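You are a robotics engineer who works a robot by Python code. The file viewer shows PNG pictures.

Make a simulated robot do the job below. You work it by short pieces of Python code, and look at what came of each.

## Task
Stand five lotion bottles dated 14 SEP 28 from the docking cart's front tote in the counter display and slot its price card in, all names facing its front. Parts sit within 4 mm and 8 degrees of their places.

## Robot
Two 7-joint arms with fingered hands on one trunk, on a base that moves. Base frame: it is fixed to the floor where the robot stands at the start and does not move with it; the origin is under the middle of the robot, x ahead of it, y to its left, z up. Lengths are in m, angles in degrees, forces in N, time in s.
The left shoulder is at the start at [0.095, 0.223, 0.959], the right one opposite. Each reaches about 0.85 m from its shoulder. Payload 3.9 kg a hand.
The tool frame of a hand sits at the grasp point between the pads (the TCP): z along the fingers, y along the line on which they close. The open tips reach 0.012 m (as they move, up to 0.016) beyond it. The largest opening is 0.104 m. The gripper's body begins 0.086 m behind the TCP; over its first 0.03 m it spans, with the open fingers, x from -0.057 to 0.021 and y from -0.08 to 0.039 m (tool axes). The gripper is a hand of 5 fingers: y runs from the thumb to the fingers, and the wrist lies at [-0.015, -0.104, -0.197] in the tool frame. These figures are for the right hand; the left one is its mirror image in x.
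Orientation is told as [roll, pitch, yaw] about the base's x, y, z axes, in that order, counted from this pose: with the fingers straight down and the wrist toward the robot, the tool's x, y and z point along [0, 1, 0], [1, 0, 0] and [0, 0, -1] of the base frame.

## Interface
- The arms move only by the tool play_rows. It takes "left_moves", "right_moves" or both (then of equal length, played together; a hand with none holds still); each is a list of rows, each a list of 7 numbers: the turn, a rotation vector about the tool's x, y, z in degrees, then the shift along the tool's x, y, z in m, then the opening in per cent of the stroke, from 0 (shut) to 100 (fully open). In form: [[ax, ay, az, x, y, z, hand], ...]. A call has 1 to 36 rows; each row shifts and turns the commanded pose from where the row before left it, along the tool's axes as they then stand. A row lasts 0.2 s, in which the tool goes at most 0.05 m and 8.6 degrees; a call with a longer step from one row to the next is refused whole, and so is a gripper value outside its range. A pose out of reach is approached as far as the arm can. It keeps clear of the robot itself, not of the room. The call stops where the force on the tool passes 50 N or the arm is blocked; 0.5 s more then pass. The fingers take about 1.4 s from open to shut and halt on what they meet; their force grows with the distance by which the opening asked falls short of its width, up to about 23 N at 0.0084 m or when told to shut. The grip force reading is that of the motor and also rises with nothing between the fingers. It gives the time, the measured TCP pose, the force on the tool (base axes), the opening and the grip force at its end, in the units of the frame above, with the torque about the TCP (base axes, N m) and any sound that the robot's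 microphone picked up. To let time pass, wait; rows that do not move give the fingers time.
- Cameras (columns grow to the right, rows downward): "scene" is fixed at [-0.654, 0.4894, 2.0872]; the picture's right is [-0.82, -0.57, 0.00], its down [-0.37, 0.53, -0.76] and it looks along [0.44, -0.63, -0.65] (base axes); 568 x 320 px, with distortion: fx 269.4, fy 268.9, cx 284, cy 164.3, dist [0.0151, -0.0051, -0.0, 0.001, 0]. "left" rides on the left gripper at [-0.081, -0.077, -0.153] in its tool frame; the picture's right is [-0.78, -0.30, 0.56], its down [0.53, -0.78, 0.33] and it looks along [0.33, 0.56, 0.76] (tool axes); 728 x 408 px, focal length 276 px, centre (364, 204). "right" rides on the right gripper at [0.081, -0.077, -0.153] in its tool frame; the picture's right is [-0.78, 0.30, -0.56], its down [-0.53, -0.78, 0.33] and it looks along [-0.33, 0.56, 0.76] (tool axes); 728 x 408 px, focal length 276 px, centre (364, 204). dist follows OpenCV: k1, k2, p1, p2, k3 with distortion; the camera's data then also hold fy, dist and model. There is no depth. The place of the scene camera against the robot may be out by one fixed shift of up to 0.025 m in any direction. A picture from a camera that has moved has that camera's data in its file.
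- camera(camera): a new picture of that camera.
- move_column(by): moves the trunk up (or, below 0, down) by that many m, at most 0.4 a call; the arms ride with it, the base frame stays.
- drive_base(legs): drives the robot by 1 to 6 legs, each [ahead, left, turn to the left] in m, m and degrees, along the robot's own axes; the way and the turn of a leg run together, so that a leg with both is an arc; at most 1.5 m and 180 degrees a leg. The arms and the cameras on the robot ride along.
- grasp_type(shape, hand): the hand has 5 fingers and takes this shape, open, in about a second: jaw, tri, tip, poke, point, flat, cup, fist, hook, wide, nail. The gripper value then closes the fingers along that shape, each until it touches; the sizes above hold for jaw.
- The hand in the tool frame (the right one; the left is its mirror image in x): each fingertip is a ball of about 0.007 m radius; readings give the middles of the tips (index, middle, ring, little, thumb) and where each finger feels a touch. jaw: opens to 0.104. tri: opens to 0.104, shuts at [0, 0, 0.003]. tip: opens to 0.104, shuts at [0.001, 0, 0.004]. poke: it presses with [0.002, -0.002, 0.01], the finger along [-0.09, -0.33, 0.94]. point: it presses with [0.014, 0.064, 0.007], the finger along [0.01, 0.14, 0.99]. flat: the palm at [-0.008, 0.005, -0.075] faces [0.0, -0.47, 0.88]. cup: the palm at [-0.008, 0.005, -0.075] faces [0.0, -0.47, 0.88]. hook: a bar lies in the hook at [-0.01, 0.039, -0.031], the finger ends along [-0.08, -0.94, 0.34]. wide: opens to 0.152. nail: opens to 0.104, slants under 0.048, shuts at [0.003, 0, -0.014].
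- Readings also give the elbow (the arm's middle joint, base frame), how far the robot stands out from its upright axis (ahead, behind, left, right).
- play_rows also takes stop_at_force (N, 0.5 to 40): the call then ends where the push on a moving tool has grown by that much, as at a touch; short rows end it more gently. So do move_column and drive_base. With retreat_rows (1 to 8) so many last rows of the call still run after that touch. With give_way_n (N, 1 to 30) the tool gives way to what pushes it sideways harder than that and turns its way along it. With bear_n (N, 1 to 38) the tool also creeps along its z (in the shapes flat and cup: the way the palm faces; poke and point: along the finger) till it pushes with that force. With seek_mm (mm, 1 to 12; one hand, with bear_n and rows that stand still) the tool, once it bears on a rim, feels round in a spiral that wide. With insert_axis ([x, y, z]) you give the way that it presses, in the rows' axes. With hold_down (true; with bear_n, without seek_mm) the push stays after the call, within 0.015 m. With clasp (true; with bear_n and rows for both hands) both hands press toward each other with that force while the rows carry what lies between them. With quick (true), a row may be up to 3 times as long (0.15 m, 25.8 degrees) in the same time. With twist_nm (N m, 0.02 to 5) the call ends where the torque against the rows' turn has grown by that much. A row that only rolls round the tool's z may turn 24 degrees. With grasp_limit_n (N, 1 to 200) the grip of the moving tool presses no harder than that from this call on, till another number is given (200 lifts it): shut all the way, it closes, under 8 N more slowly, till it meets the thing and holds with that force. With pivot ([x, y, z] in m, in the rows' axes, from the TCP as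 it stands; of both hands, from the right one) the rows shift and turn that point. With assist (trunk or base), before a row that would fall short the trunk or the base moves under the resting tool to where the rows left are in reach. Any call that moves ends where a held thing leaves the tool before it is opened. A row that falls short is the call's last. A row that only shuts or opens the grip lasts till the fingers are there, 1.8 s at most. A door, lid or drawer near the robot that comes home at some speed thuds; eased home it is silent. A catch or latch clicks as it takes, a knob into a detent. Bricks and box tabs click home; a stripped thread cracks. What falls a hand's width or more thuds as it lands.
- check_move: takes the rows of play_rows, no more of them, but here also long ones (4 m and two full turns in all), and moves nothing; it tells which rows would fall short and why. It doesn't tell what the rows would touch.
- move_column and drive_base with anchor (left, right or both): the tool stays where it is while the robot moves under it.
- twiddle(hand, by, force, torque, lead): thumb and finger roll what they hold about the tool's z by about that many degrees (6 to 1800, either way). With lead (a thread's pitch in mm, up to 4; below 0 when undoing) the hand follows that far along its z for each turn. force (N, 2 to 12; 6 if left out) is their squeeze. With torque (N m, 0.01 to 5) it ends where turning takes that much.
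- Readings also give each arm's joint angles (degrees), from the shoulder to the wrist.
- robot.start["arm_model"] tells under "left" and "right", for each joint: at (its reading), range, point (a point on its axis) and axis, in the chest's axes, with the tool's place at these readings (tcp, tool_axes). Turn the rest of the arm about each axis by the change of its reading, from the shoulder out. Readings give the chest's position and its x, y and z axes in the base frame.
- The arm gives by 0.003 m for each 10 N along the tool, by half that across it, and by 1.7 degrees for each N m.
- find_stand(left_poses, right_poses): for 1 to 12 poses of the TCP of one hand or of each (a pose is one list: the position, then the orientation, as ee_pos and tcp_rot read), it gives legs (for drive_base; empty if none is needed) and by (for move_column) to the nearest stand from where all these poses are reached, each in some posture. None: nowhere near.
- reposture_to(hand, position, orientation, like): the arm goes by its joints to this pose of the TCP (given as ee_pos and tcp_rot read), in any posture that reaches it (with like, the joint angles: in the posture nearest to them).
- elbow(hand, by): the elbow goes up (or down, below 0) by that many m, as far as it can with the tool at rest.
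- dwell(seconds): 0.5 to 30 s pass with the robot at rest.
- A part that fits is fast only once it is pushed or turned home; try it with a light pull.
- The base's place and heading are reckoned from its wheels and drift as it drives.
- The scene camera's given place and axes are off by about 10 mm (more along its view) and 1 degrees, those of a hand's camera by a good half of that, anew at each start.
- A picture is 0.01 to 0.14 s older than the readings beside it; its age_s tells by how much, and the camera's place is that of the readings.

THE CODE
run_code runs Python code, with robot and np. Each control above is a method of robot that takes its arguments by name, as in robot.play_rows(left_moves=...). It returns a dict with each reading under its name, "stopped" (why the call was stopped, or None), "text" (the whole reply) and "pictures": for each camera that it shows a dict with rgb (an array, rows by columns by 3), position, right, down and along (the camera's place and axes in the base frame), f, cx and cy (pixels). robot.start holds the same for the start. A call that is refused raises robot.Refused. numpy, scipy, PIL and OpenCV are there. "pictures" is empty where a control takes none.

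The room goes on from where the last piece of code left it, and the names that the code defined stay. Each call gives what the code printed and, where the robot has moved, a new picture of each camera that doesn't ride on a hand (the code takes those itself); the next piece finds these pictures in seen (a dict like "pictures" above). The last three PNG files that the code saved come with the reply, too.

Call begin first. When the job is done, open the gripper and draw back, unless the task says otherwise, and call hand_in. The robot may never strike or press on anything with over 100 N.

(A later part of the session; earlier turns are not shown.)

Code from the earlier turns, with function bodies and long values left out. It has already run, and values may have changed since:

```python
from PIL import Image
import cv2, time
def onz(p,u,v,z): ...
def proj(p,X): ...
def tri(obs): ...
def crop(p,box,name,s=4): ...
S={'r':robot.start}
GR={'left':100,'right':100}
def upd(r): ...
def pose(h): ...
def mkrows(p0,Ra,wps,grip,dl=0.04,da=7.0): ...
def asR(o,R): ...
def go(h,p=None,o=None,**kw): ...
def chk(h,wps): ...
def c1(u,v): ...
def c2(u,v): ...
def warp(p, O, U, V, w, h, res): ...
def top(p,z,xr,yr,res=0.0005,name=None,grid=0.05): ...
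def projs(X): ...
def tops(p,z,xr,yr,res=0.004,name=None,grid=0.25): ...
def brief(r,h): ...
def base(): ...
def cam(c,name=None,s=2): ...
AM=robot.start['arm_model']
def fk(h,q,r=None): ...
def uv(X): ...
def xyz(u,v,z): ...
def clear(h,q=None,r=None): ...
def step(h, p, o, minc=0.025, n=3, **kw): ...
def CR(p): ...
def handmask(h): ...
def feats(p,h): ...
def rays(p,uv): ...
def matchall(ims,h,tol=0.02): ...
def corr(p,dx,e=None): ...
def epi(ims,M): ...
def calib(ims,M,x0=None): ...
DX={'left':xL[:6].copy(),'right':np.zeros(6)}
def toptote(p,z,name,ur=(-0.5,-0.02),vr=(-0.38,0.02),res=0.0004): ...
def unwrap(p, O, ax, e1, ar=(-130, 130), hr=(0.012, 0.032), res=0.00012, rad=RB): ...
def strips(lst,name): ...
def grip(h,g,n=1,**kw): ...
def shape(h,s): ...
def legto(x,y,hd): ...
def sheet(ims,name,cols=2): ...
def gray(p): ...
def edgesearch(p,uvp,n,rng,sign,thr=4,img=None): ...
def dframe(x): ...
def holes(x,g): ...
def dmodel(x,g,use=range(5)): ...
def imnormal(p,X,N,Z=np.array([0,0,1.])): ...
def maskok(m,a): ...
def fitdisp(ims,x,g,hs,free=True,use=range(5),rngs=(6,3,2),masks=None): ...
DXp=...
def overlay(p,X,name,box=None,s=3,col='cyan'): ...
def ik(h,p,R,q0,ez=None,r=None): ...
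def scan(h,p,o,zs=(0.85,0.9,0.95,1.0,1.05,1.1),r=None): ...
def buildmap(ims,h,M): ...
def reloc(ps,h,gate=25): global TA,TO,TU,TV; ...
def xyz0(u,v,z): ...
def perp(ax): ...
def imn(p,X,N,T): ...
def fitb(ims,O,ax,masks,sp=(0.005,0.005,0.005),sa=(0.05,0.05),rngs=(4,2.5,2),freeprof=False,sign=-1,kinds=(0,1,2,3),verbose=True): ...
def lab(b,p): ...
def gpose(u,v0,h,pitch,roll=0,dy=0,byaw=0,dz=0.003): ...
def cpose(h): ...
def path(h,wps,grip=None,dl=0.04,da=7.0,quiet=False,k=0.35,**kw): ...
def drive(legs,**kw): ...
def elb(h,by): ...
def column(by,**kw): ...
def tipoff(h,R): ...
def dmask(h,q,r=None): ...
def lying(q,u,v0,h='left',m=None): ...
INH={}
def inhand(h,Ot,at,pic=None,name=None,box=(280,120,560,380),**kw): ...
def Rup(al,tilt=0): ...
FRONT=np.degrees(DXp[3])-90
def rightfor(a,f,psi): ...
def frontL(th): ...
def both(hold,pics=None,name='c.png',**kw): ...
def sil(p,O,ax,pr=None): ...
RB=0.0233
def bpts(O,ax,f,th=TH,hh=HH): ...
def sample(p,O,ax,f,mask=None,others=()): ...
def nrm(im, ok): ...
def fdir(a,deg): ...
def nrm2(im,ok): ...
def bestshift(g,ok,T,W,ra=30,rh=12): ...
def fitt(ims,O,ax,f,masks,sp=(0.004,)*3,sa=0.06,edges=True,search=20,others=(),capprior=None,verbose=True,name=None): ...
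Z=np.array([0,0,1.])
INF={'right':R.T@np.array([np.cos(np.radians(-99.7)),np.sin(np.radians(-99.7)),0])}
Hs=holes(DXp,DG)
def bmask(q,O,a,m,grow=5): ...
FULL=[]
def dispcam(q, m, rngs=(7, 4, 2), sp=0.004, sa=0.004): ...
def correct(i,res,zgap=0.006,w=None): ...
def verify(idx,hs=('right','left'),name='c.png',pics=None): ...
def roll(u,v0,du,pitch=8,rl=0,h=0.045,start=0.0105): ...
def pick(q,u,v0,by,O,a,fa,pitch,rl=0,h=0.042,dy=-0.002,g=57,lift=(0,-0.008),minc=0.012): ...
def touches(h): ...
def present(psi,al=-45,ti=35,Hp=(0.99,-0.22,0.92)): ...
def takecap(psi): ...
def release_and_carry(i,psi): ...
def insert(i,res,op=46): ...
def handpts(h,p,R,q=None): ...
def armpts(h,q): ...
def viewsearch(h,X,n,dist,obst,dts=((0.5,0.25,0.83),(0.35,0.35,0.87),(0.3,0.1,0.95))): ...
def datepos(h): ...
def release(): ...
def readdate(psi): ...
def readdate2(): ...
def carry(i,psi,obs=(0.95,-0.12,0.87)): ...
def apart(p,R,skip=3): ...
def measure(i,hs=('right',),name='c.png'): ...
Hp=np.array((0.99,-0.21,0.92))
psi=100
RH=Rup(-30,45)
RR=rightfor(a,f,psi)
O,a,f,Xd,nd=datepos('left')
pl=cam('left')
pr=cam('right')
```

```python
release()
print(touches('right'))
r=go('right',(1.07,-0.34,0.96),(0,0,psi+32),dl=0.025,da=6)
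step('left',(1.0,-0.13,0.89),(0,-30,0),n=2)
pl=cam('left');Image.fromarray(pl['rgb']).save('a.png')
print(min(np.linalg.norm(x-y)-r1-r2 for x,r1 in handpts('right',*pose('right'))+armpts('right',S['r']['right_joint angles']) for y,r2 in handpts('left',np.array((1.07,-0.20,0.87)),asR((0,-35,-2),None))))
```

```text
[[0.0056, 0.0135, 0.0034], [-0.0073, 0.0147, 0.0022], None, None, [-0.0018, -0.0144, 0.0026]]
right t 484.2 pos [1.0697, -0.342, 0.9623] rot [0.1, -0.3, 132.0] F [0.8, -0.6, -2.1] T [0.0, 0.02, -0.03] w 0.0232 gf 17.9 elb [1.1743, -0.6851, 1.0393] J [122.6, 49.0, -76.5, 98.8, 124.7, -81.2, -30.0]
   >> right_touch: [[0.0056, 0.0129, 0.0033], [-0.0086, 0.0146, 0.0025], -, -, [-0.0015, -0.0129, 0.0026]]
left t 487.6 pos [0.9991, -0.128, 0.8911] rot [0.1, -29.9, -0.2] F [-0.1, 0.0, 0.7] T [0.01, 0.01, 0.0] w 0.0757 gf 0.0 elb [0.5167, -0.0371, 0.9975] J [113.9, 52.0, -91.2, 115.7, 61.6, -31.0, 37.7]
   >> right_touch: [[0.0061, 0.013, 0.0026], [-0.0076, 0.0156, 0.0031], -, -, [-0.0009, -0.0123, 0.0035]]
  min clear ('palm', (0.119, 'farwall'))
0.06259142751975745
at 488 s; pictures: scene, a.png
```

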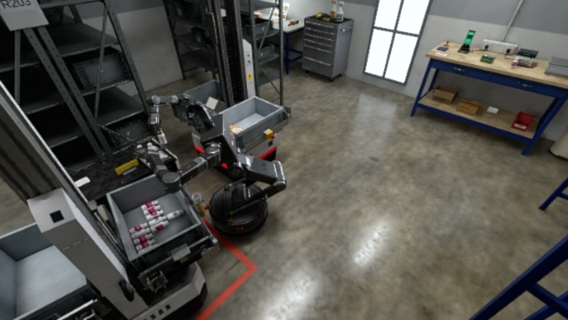

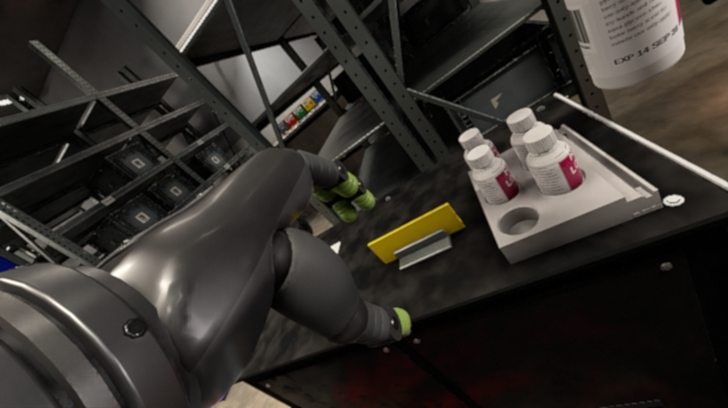

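```python
readdate2()
```

```text
left t 488.8 pos [1.0714, -0.1988, 0.8692] rot [-0.1, -34.8, -1.9] F [0.7, -0.6, -0.6] T [0.02, 0.0, 0.0] w 0.0757 gf 0.1 elb [0.6015, -0.0435, 0.952] J [102.5, 37.1, -84.4, 113.2, 37.3, -36.0, 54.6]
   >> right_touch: [[0.0067, 0.0132, 0.003], [-0.0077, 0.0163, 0.002], -, -, [-0.0015, -0.0132, 0.0023]]
  min clear ('upper', (0.109, 'rightwall'))
at 489 s; pictures: scene, d.png
```

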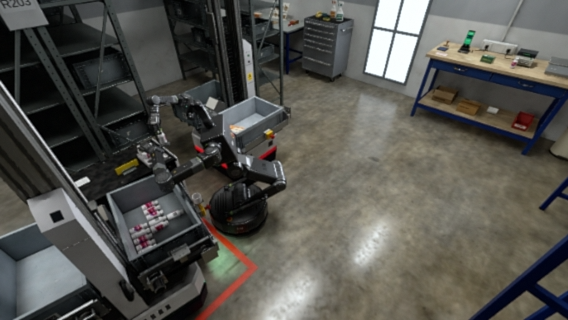

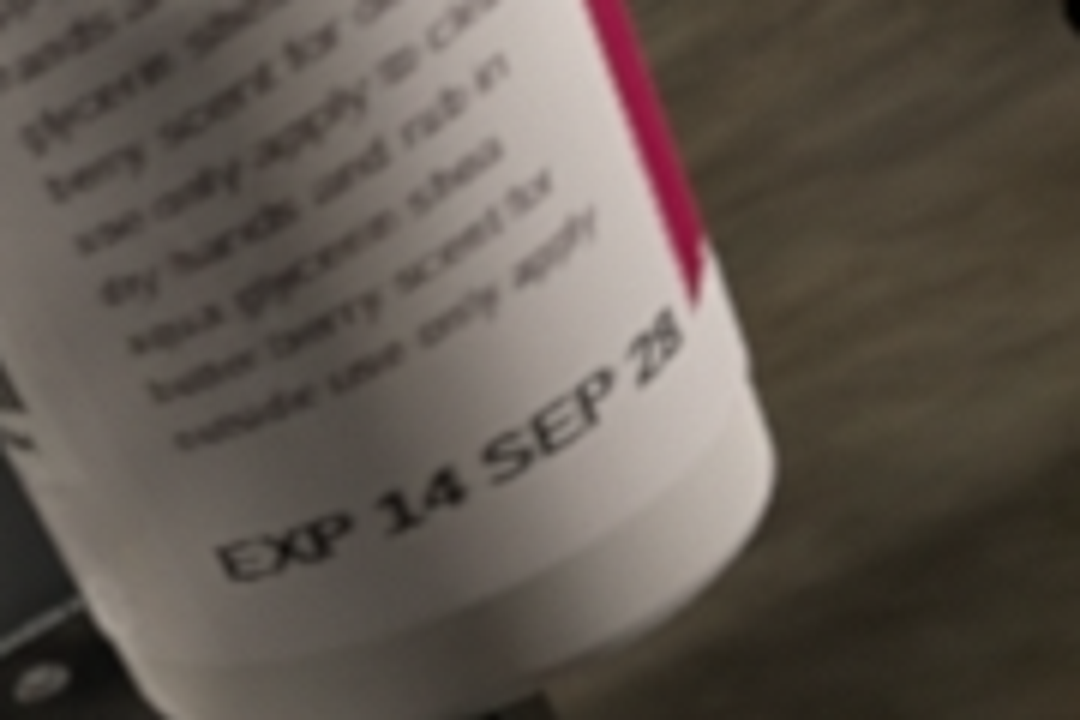

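```python
go('right',None,(0,0,110),da=5)
pl=cam('left');q=corr(pl,DX['left']);O,a,f,Xd,nd=datepos('right')
c=proj(q,Xd)[0].astype(int);crop(pl,(c[0]-90,c[1]-70,c[0]+90,c[1]+50),'d.png',6)
```

```text
right t 490.4 pos [1.0705, -0.3413, 0.9612] rot [0.1, 0.1, 110.0] F [-0.3, 0.1, -1.3] T [0.04, 0.01, -0.02] w 0.0219 gf 17.3 elb [1.1703, -0.7126, 1.0455] J [126.3, 52.6, -79.1, 107.5, 113.7, -74.3, -4.8]
   >> right_touch: [[0.0057, 0.0139, 0.0031], [-0.007, 0.0161, 0.0029], -, -, [-0.0007, -0.0132, 0.0026]]
at 490 s; pictures: scene, d.png
```

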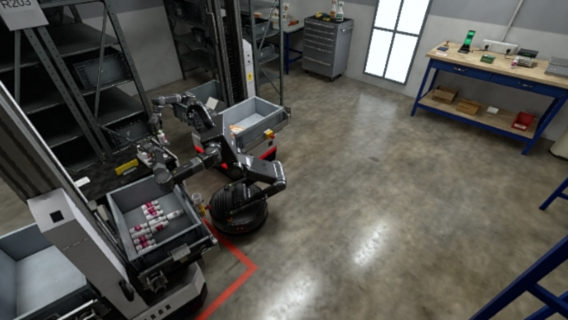

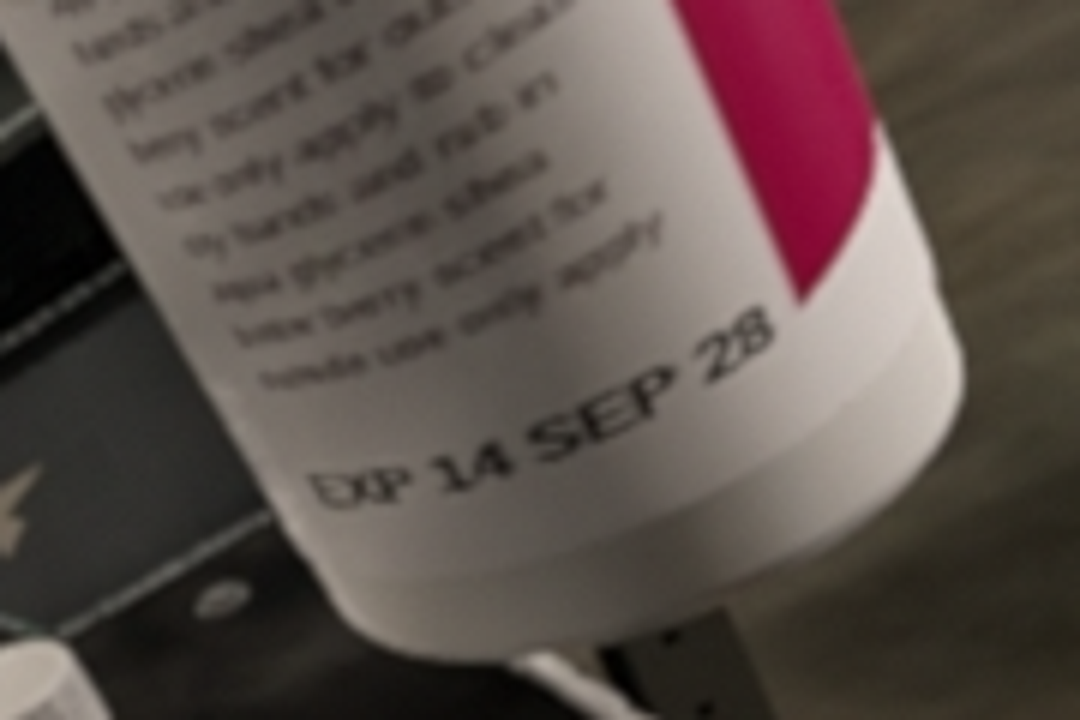

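```python
carry(0,psi,obs=(0.95,-0.12,0.87))
res=measure(0,('right','left'))
```

```text
left t 492.3 pos [0.9482, -0.1206, 0.8701] rot [0.0, -20.3, -9.9] F [0.5, 0.9, -0.8] T [0.0, 0.01, 0.04] w 0.0757 gf 0.0 elb [0.4834, -0.0414, 1.0151] J [121.2, 57.0, -98.7, 113.1, 98.0, -32.9, 0.9]
   >> right_touch: [[0.0061, 0.0144, 0.003], [-0.0073, 0.0159, 0.0029], -, -, [-0.0009, -0.0135, 0.0034]]
  min clear ('palm', (0.109, 'farwall'))
right t 493.8 pos [1.1307, -0.4022, 0.9266] rot [0.1, 0.1, 100.1] F [-0.1, 0.1, -1.2] T [0.0, 0.02, -0.03] w 0.0219 gf 17.6 elb [1.163, -0.7852, 1.0162] J [124.9, 66.9, -81.9, 111.9, 110.8, -73.3, -6.3]
   >> right_touch: [[0.0062, 0.0144, 0.003], [-0.0068, 0.0157, 0.0028], -, -, [-0.001, -0.0127, 0.0034]]
  fitt dv mm [ 3.2  2.5 -2. ] deg [ 2.5 -2.   1.3] n [5322] rms 0.135
(array([-0.0052, -0.0003,  0.1061]), array([ 0.0314,  0.0456, -0.9985])) name err 1.7149141709433309
right t 498.5 pos [1.1497, -0.2289, 0.8367] rot [0.1, 0.3, 98.5] F [0.0, 0.0, -1.9] T [0.01, 0.02, 0.01] w 0.023 gf 18.4 elb [1.1786, -0.6365, 1.0052] J [114.5, 40.5, -89.3, 88.7, 99.0, -59.2, -5.5]
   >> right_touch: [[0.0067, 0.0124, 0.0032], [-0.0068, 0.0152, 0.0037], -, -, [-0.001, -0.0132, 0.0023]]
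hands apart 0.13209938209091168
  dispcam mm [ 0.7 -0.   1.5] deg [ 0.   -0.02 -0.05] n 57 rms 0.34
  fitt dv mm [0.9 1.1 0.1] deg [-1.1  1.5 -0.9] n [5051] rms 0.129
right bottom-hole mm [ 1.   1.6 18.6] tilt [-1.2  1. ] name err -0.8
  dispcam mm [ 0.8  2.4 -2.8] deg [ 0.1  -0.    0.01] n 61 rms 0.28
  fitt dv mm [-0.9 -0.6 -0.4] deg [ 0.9 -0.4  1.1] n [9508] rms 0.057
left bottom-hole mm [ 0.8  0.5 18.3] tilt [-2.   1.6] name err 0.3
at 499 s; pictures: scene, c0.png, c.png
```

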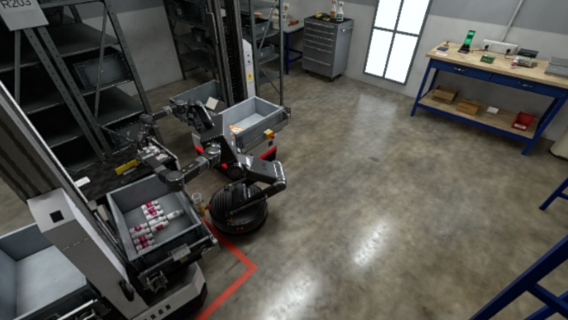

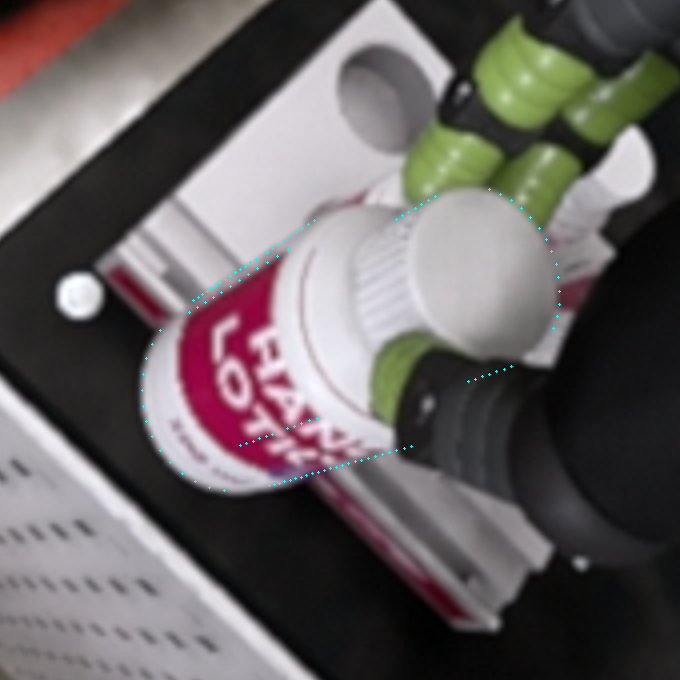

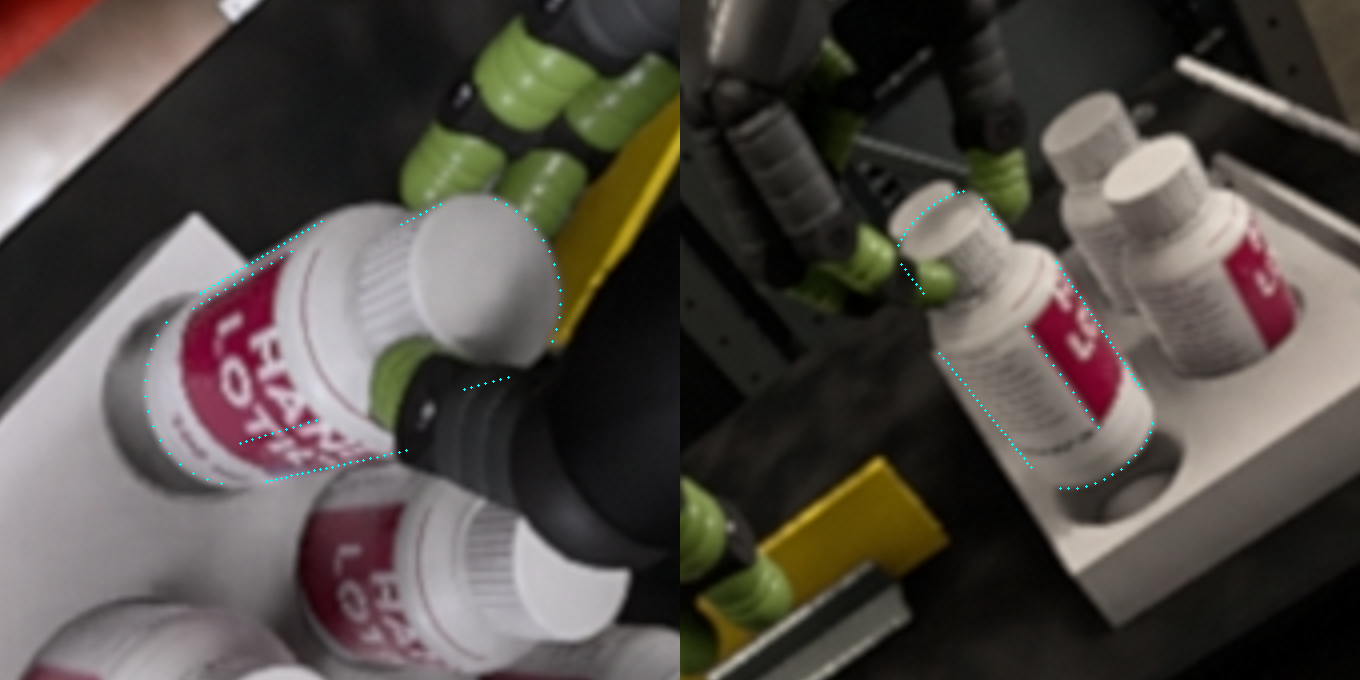

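```python
qs=insert(0,res,op=43)
```

```text
right t 503.1 pos [1.1526, -0.2319, 0.7911] rot [1.4, -1.2, 98.4] F [-0.3, -0.6, 1.1] T [0.01, 0.03, 0.02] w 0.0234 gf 17.6 elb [1.1799, -0.6438, 0.9779] J [108.5, 42.3, -89.2, 89.9, 96.9, -54.1, -6.8]
   >> right_touch: [[0.0061, 0.0129, 0.0027], [-0.0082, 0.0148, 0.0027], -, -, [-0.0015, -0.0142, 0.0028]]
   >> stopped in row 14 (right hand): the force on the tool changed by as much as was asked; the commanded pose now lies on the row's line, as far along as the tool got
sank 0.027180589801397814
right t 505.4 pos [1.1531, -0.2323, 0.7909] rot [1.4, -1.2, 98.4] F [0.1, -0.4, 0.4] T [0.0, 0.03, 0.03] w 0.0433 gf 0.1 elb [1.183, -0.6399, 0.9769] J [108.5, 42.4, -89.2, 89.9, 96.9, -54.1, -6.9]
   >> left_mean force: [0.06, -0.11, 0.01]
   >> right_mean force: [-0.09, 0.08, -0.17]
right t 506.7 pos [1.1523, -0.2333, 0.8412] rot [1.4, -1.2, 98.4] F [-0.7, -0.1, -0.1] T [-0.02, 0.0, 0.04] w 0.0437 gf 0.1 elb [1.1791, -0.6403, 0.9986] J [112.5, 41.8, -86.1, 88.8, 99.6, -60.0, -6.5]
  dispcam mm [ 2.1  0.5 -1.6] deg [ 0.01  0.   -0.07] n 44 rms 0.20
  dispcam mm [ 0.7  2.3 -2.7] deg [0.04 0.04 0.06] n 19 rms 0.21
  fitt dv mm [ 0.8 -0.1  1.2] deg [-0.1  0.3  0.6] n [2442, 6895] rms 0.100
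hole 0 bottom mm [  0.7   0.2 -28.3] tilt [ 0.1 -0.3] name err 0.6
at 507 s; pictures: scene, c.png
```

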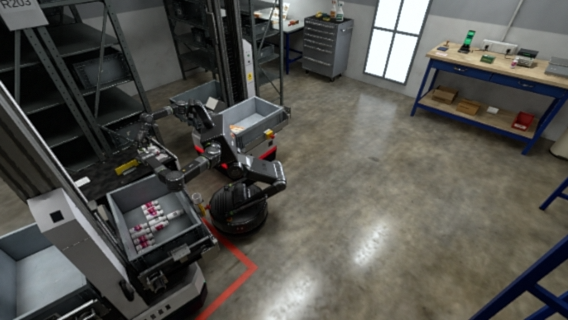

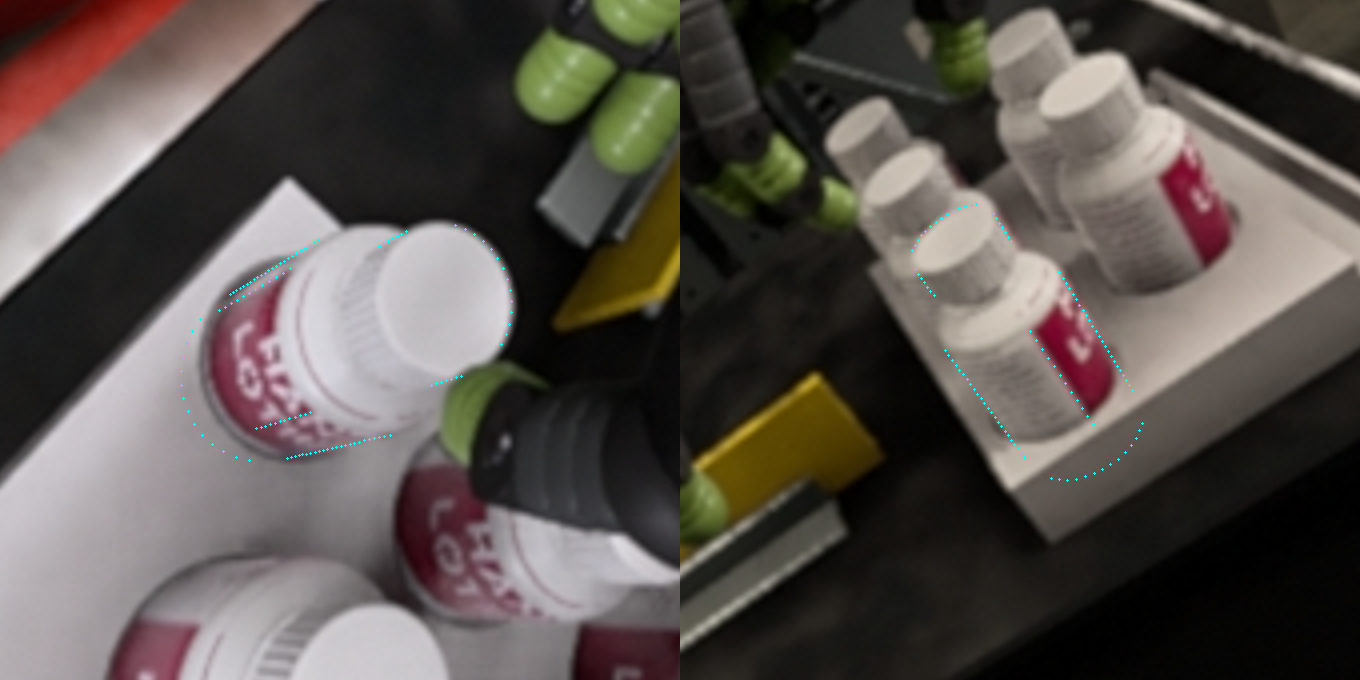

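```python
p,R=pose('right');go('right',(p[0],p[1],0.88),None,dl=0.02,quiet=True)
CP=[]
for pp,oo in [((1.16,-0.20,0.86),(0,0,90)),((1.24,-0.20,0.86),(15,0,90)),((1.20,-0.13,0.85),(25,0,40))]:
    r=robot.check_move(right_moves=mkrows(*pose('right'),[(np.array(pp),asR(oo,None))],GR['right'],4,179));print(r['text'][:200])
print(AM['right']['range']);print(AM['left']['range'])
pts=fk('right',S['r']['right_joint angles'])[0];print(pts.round(3));print(np.linalg.norm(np.diff(pts,axis=0),axis=1))
print(fk('left',S['r']['left_joint angles'])[0].round(3))
```

```text
every row is in reach
right fingertips at the last pose, as now bent (base frame): [[1.151, -0.168, 0.855], [1.169, -0.169, 0.855], [1.185, -0.205, 0.914], [1.196, -0.206, 0.921], [1.16, -0.228, 0.856
every row is in reach
right fingertips at the last pose, as now bent (base frame): [[1.23, -0.168, 0.858], [1.247, -0.168, 0.853], [1.278, -0.205, 0.906], [1.291, -0.206, 0.91], [1.239, -0.228, 0.856]
every row is in reach
right fingertips at the last pose, as now bent (base frame): [[1.216, -0.101, 0.85], [1.226, -0.114, 0.842], [1.224, -0.167, 0.889], [1.232, -0.178, 0.89], [1.176, -0.146, 0.847]
[[-66.0, 170.0], [-23.0, 147.0], [-147.0, 147.0], [2.0, 144.0], [-164.0, 164.0], [-115.0, 115.0], [-172.0, 172.0]]
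[[-66.0, 170.0], [-23.0, 147.0], [-147.0, 147.0], [2.0, 144.0], [-164.0, 164.0], [-115.0, 115.0], [-172.0, 172.0]]
[[ 0.806 -0.628  0.966]
 [ 0.855 -0.677  0.966]
 [ 0.952 -0.671  0.979]
 [ 1.178 -0.638  1.014]
 [ 1.194 -0.543  1.036]
 [ 1.186 -0.342  1.078]
 [ 1.18  -0.308  1.035]]
[0.0695 0.0983 0.2302 0.0988 0.2056 0.055 ]
[[ 0.588 -0.411  0.966]
 [ 0.539 -0.362  0.966]
 [ 0.516 -0.268  0.981]
 [ 0.484 -0.043  1.018]
 [ 0.582 -0.041  1.021]
 [ 0.785 -0.078  1.022]
 [ 0.83  -0.086  0.992]]
at 508 s; pictures: scene
```

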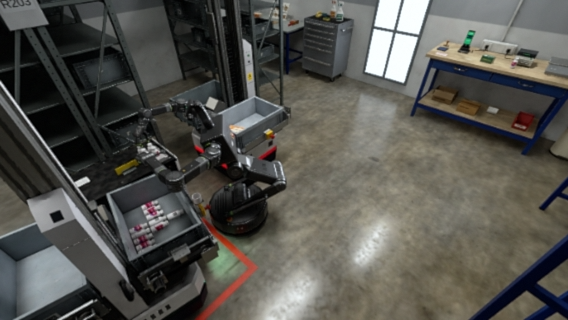

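```python
FP=[]
for pp,oo in [((1.22,-0.36,0.86),(0,0,75)),((1.30,-0.38,0.84),(20,0,75)),((1.22,-0.39,0.81),(25,0,70))]:
    r=go('right',pp,oo,dl=0.02,da=5);pic=cam('right');FP.append((pic,dmask('right',corr(pic,DX['right']))))
Image.fromarray(np.vstack([p['rgb'] for p,m in FP])).resize((1092,1836),Image.BICUBIC).save('a.png')
```

```text
right t 509.7 pos [1.2207, -0.3592, 0.8593] rot [0.4, -0.3, 75.1] F [0.4, -0.6, 0.0] T [0.01, 0.02, 0.03] w 0.0437 gf 0.1 elb [1.173, -0.7613, 1.0028] J [117.7, 63.1, -87.7, 103.8, 90.4, -63.9, 12.7]
right t 511.7 pos [1.3016, -0.3798, 0.839] rot [19.8, -0.2, 75.1] F [0.7, -0.3, -1.2] T [0.04, -0.04, 0.01] w 0.0437 gf 0.1 elb [1.1742, -0.7471, 0.9769] J [107.0, 60.6, -82.2, 73.7, 116.1, -67.1, -14.1]
right t 513.6 pos [1.2193, -0.3913, 0.8085] rot [24.9, -0.1, 70.2] F [-0.4, 0.3, -0.2] T [-0.02, 0.0, 0.0] w 0.0438 gf 0.0 elb [1.1577, -0.8047, 0.9616] J [103.0, 71.2, -82.0, 97.8, 112.0, -56.3, 3.7]
at 514 s; pictures: scene, a.png
```

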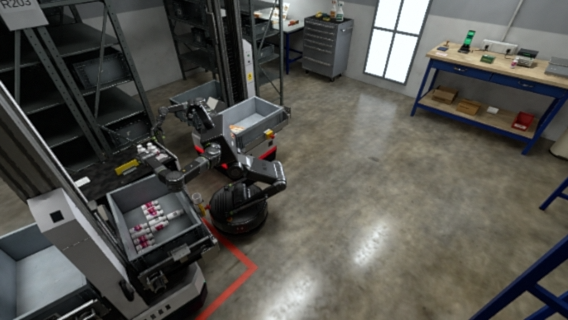

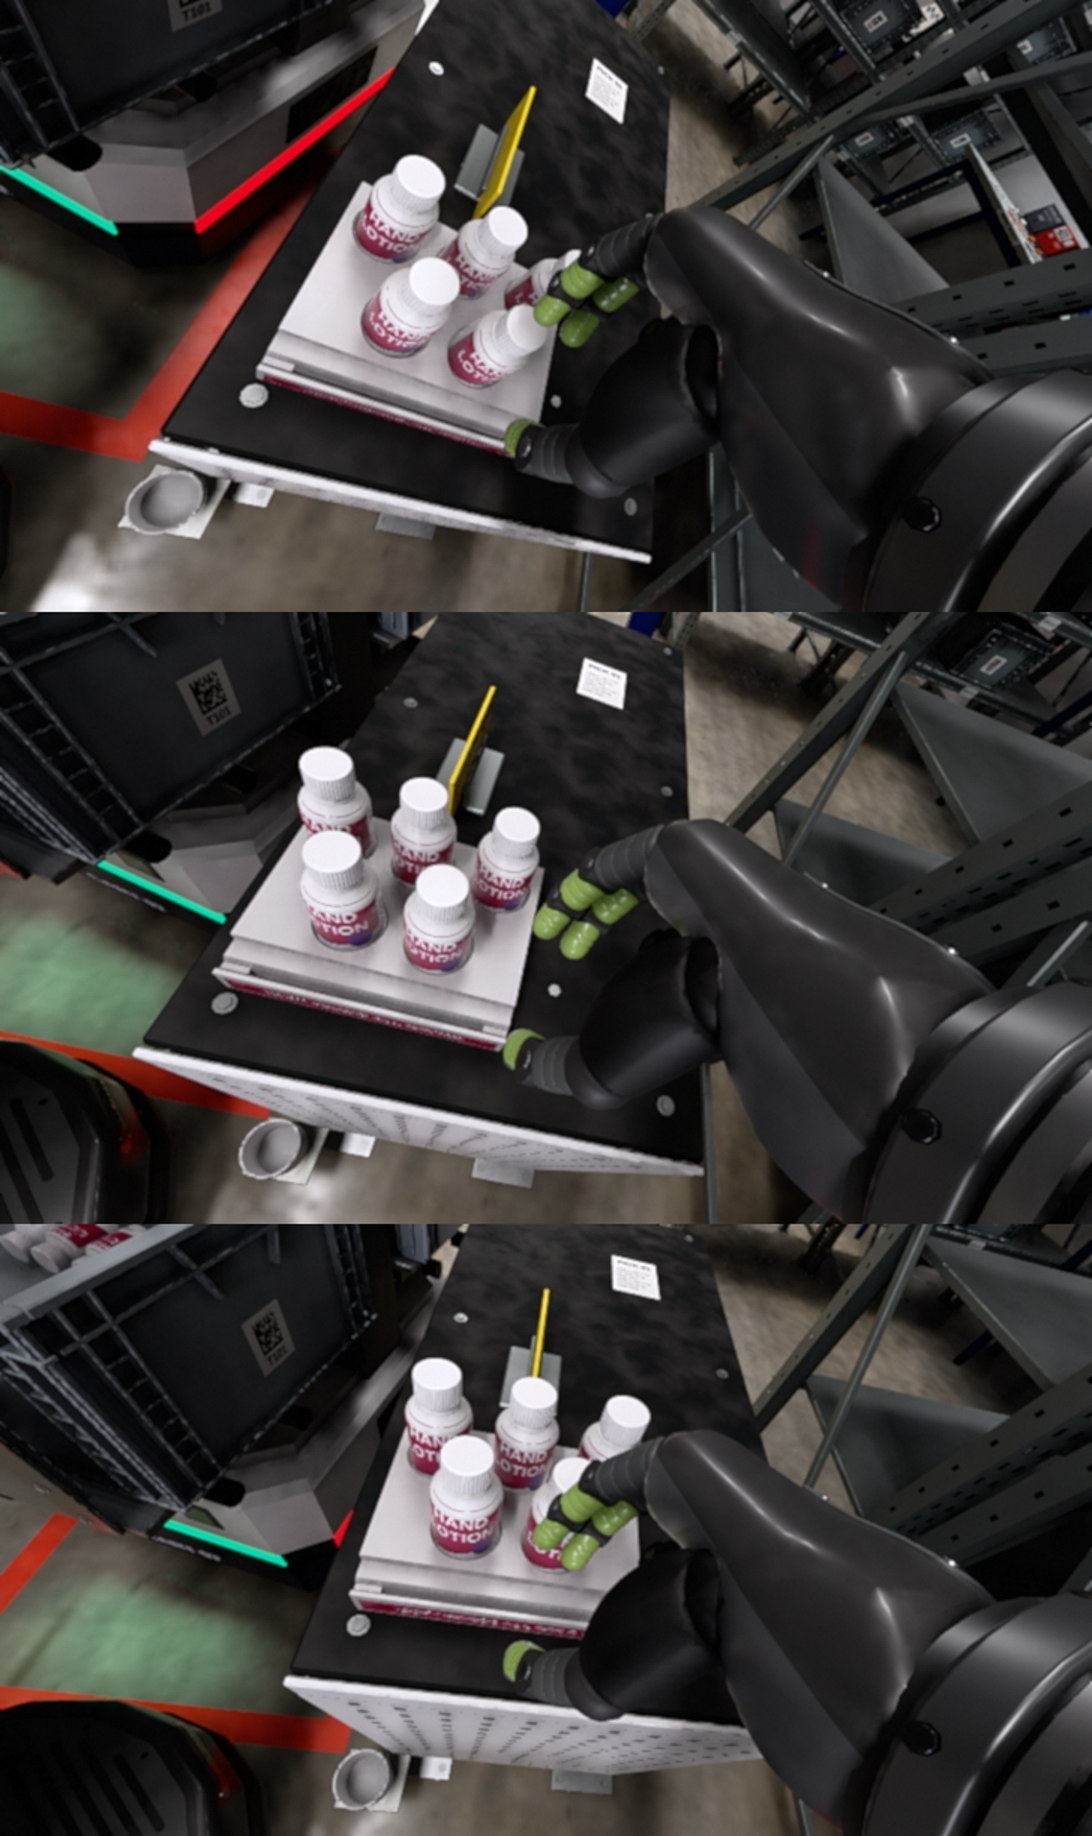

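```python
def verify2(idx,pm,h='right',name='c.png'):
    qs_=[];ms=[]
    for pic,m0 in pm:
        q=corr(pic,DX[h]);m=m0
        for j in FULL: m=bmask(q,Hs[j]-[0,0,0.03],Z,m)
        qs_.append(dispcam(q,m));ms.append(m0)
    f0=np.array([np.cos(np.radians(FRONT)),np.sin(np.radians(FRONT)),0])
    for i in idx:
        mm=[]
        for q,m in zip(qs_,ms):
            m=m.copy();e1,e2=perp(Z);t=np.linspace(0,2*np.pi,24)[:,None];c=np.cos(t)*e1+np.sin(t)*e2
            X=np.vstack([Hs[i]+h_*Z+RB*c for h_ in (0.001,0.05)]);k=np.zeros_like(m);cv2.fillPoly(k,[cv2.convexHull(proj(q,X).astype(np.int32))],255);mm.append(m&k)
        O,a,f=fitt(qs_,Hs[i]-[0,0,0.0285],Z,f0,mm,sp=(0.001,0.001,0.002),sa=0.01,edges=False,search=12,others=[(Hs[j]-[0,0,0.0285],Z) for j in FULL if j!=i],name=name)
        print('hole',i,'bottom mm',np.round((O-Hs[i])*1e3,1),'tilt',np.round(np.degrees(a[:2]),1),'name err %.1f'%(np.degrees(np.arctan2(f[1],f[0]))-FRONT))
    return qs_
FQ=verify2(range(5),FP)
O_,E_,Fr_=dframe(DXp);print(O_,E_,Fr_)
crop(FP[0][0],(160,200,380,320),'a.png',6);crop(FP[1][0],(130,200,360,310),'b.png',6);crop(FP[2][0],(220,200,420,290),'c.png',6)
```

```text
dispcam mm [ 2.3  0.2 -4.7] deg [-0.01 -0.    0.05] n 54 rms 0.22
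  dispcam mm [-0.3  1.9 -5.2] deg [-0.01 -0.05  0.04] n 61 rms 0.21
  dispcam mm [ 1.1  0.7 -1.4] deg [-0.02 -0.   -0.03] n 35 rms 0.10
  fitt dv mm [ 0.4 -1.3  1.8] deg [-0.1  0.6  1.6] n [5068, 4061, 3752] rms 0.218
hole 0 bottom mm [  0.3  -0.8 -26.7] tilt [ 0.1 -0.6] name err 1.6
  fitt dv mm [-0.4 -0.8  2.1] deg [ 0.4  1.4 -0.9] n [5494, 5097, 4201] rms 0.200
hole 1 bottom mm [  0.1   0.3 -26.4] tilt [-0.6 -1.3] name err -0.9
  fitt dv mm [-1.2 -1.3  1.1] deg [ 0.5  0.6 -3.6] n [2357, 4978, 1108] rms 0.178
hole 2 bottom mm [ -0.6  -0.9 -27.4] tilt [-0.6 -0.5] name err -3.6
  fitt dv mm [-0.9  0.8  1. ] deg [ 0.1  1.3 -0.5] n [2725, 5149, 5209] rms 0.160
hole 3 bottom mm [ -0.7   1.9 -27.5] tilt [-0.2 -1.3] name err -0.5
  fitt dv mm [-1.1 -0.2 -0.7] deg [ 0.2  0.8 -2.9] n [4263, 3715] rms 0.163
hole 4 bottom mm [ -0.9   0.6 -29.2] tilt [-0.3 -0.8] name err -2.9
[ 1.2196 -0.2359  0.7136] [ 0.9932 -0.1164  0.    ] [-0.1164 -0.9932  0.    ]
at 514 s; pictures: a.png, b.png, c.png
```

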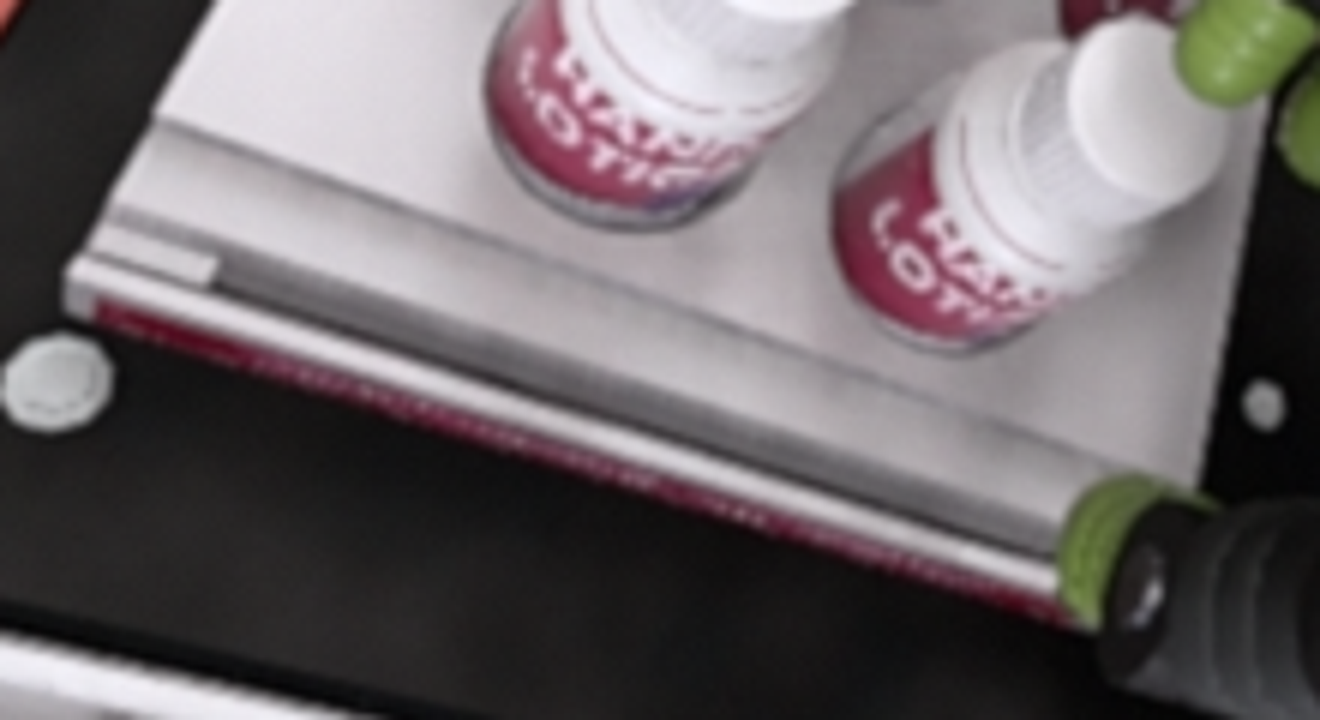

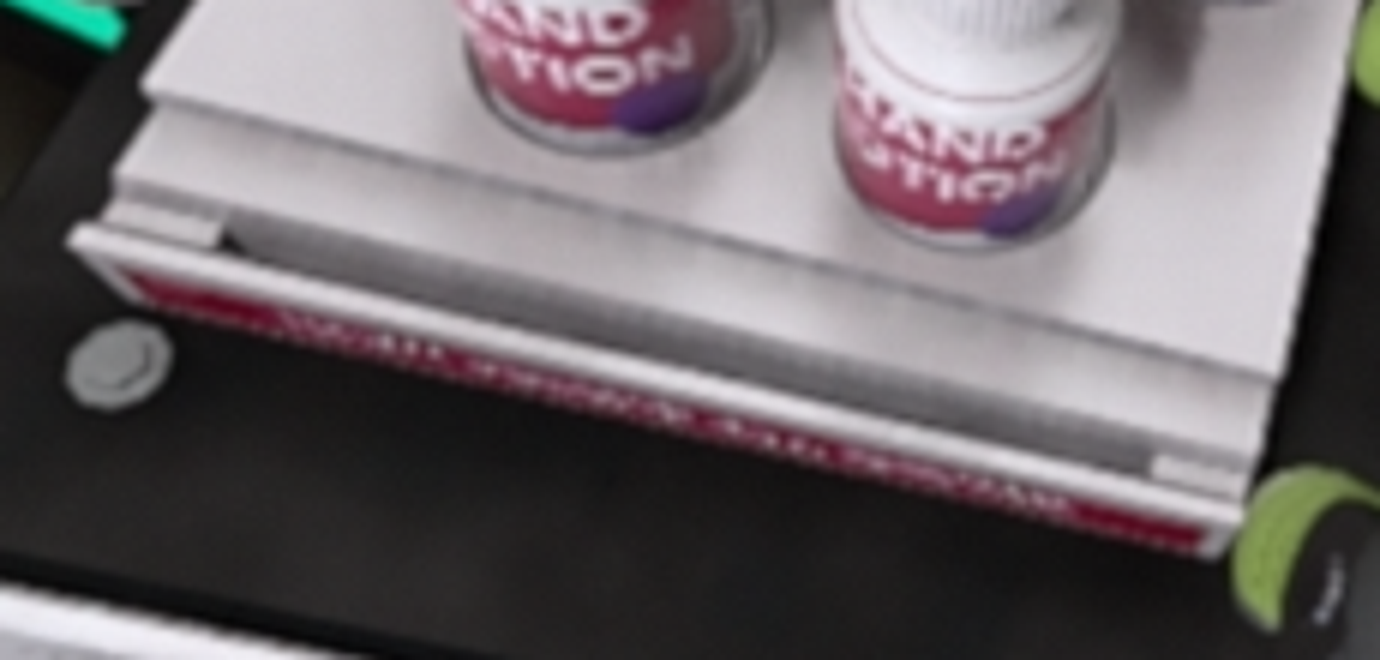

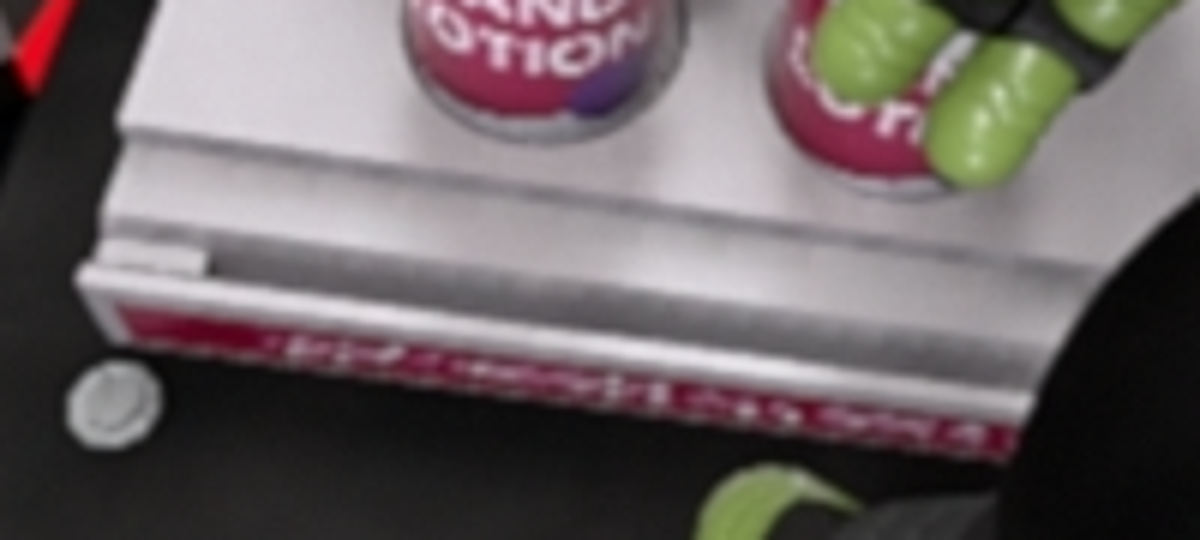

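```python
def dl_(X): d=np.array(X)-O_;return np.round(np.array([d@E_,d@Fr_,d[2]])*1e3,1)
def dw_(e,f,z): return O_+e*E_+f*Fr_+z*Z
off=[(160,200),(130,200),(220,200)]
P={'block FL':[(157,115),(140,88),(117,125)],'ledge FL':[(108,208),(112,181),(100,217)],'stop RB':[(219,259),(228,222),(207,251)],'stop RF':[(208,288),(216,248),(204,275)],'lip outer L':[(65,268),(67,240),(77,279)],'lip inner L':[(80,253),(80,225),(82,262)]}
for k,v in P.items():
    X,e=tri([(FQ[i],off[i][0]+u/6,off[i][1]+w/6) for i,(u,w) in enumerate(v)]);print(k,dl_(X),e)
for q in FQ: print(dl_(q['position']))
SP=[]
go('right',(1.22,-0.39,0.86),(10,0,70),dl=0.02,da=5,quiet=True)
for pp,oo in [((1.24,-0.30,0.86),(0,0,75)),((1.31,-0.345,0.84),(0,0,60)),((1.34,-0.36,0.80),(0,0,60))]:
    r=go('right',pp,oo,dl=0.02,da=5);pic=cam('right');SP.append((pic,dmask('right',corr(pic,DX['right']))));print(dl_(pic['position']))
Image.fromarray(np.vstack([p['rgb'] for p,m in SP])).resize((1092,1836),Image.BICUBIC).save('a.png')
```

```text
block FL [-97.6  98.6   0.6] [0.0001 0.     0.0001]
ledge FL [-97.7 112.1  -7.7] [0.0001 0.0002 0.0003]
stop RB [-80.9 112.8 -13.3] [0.0001 0.0003 0.0002]
stop RF [-80.2 117.5 -12.9] [0.0002 0.0002 0.0001]
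lip outer L [-98.7 122.7  -8.9] [0.0003 0.0003 0.0003]
lip inner L [-98.1 120.1  -7.9] [0.0003 0.0003 0.0002]
[-72.9 185.9 291.8]
[ 60.9 204.1 287. ]
[ -8.4 225.3 262.4]
right t 516.3 pos [1.2403, -0.2977, 0.8596] rot [0.0, 0.2, 74.8] F [0.3, -0.4, -0.2] T [0.0, -0.02, -0.02] w 0.0438 gf 0.1 elb [1.1805, -0.6988, 0.9987] J [116.4, 52.1, -86.1, 91.6, 89.0, -64.7, 11.5]
[-63.8 120.6 300.3]
right t 517.8 pos [1.3124, -0.3443, 0.8402] rot [0.1, -0.3, 60.0] F [-0.9, -0.4, -0.3] T [0.0, 0.0, 0.0] w 0.0438 gf 0.0 elb [1.1789, -0.7322, 0.9868] J [113.8, 58.0, -86.2, 88.3, 82.7, -63.7, 17.6]
[  0.6 134.5 279.8]
right t 518.9 pos [1.3403, -0.3605, 0.7991] rot [0.3, -0.1, 59.9] F [-0.5, 0.4, -0.3] T [-0.02, 0.02, 0.0] w 0.0438 gf 0.0 elb [1.1779, -0.7373, 0.9752] J [109.5, 59.1, -87.9, 84.0, 83.9, -57.9, 11.9]
[ 30.4 146.1 239.7]
at 519 s; pictures: scene, a.png
```

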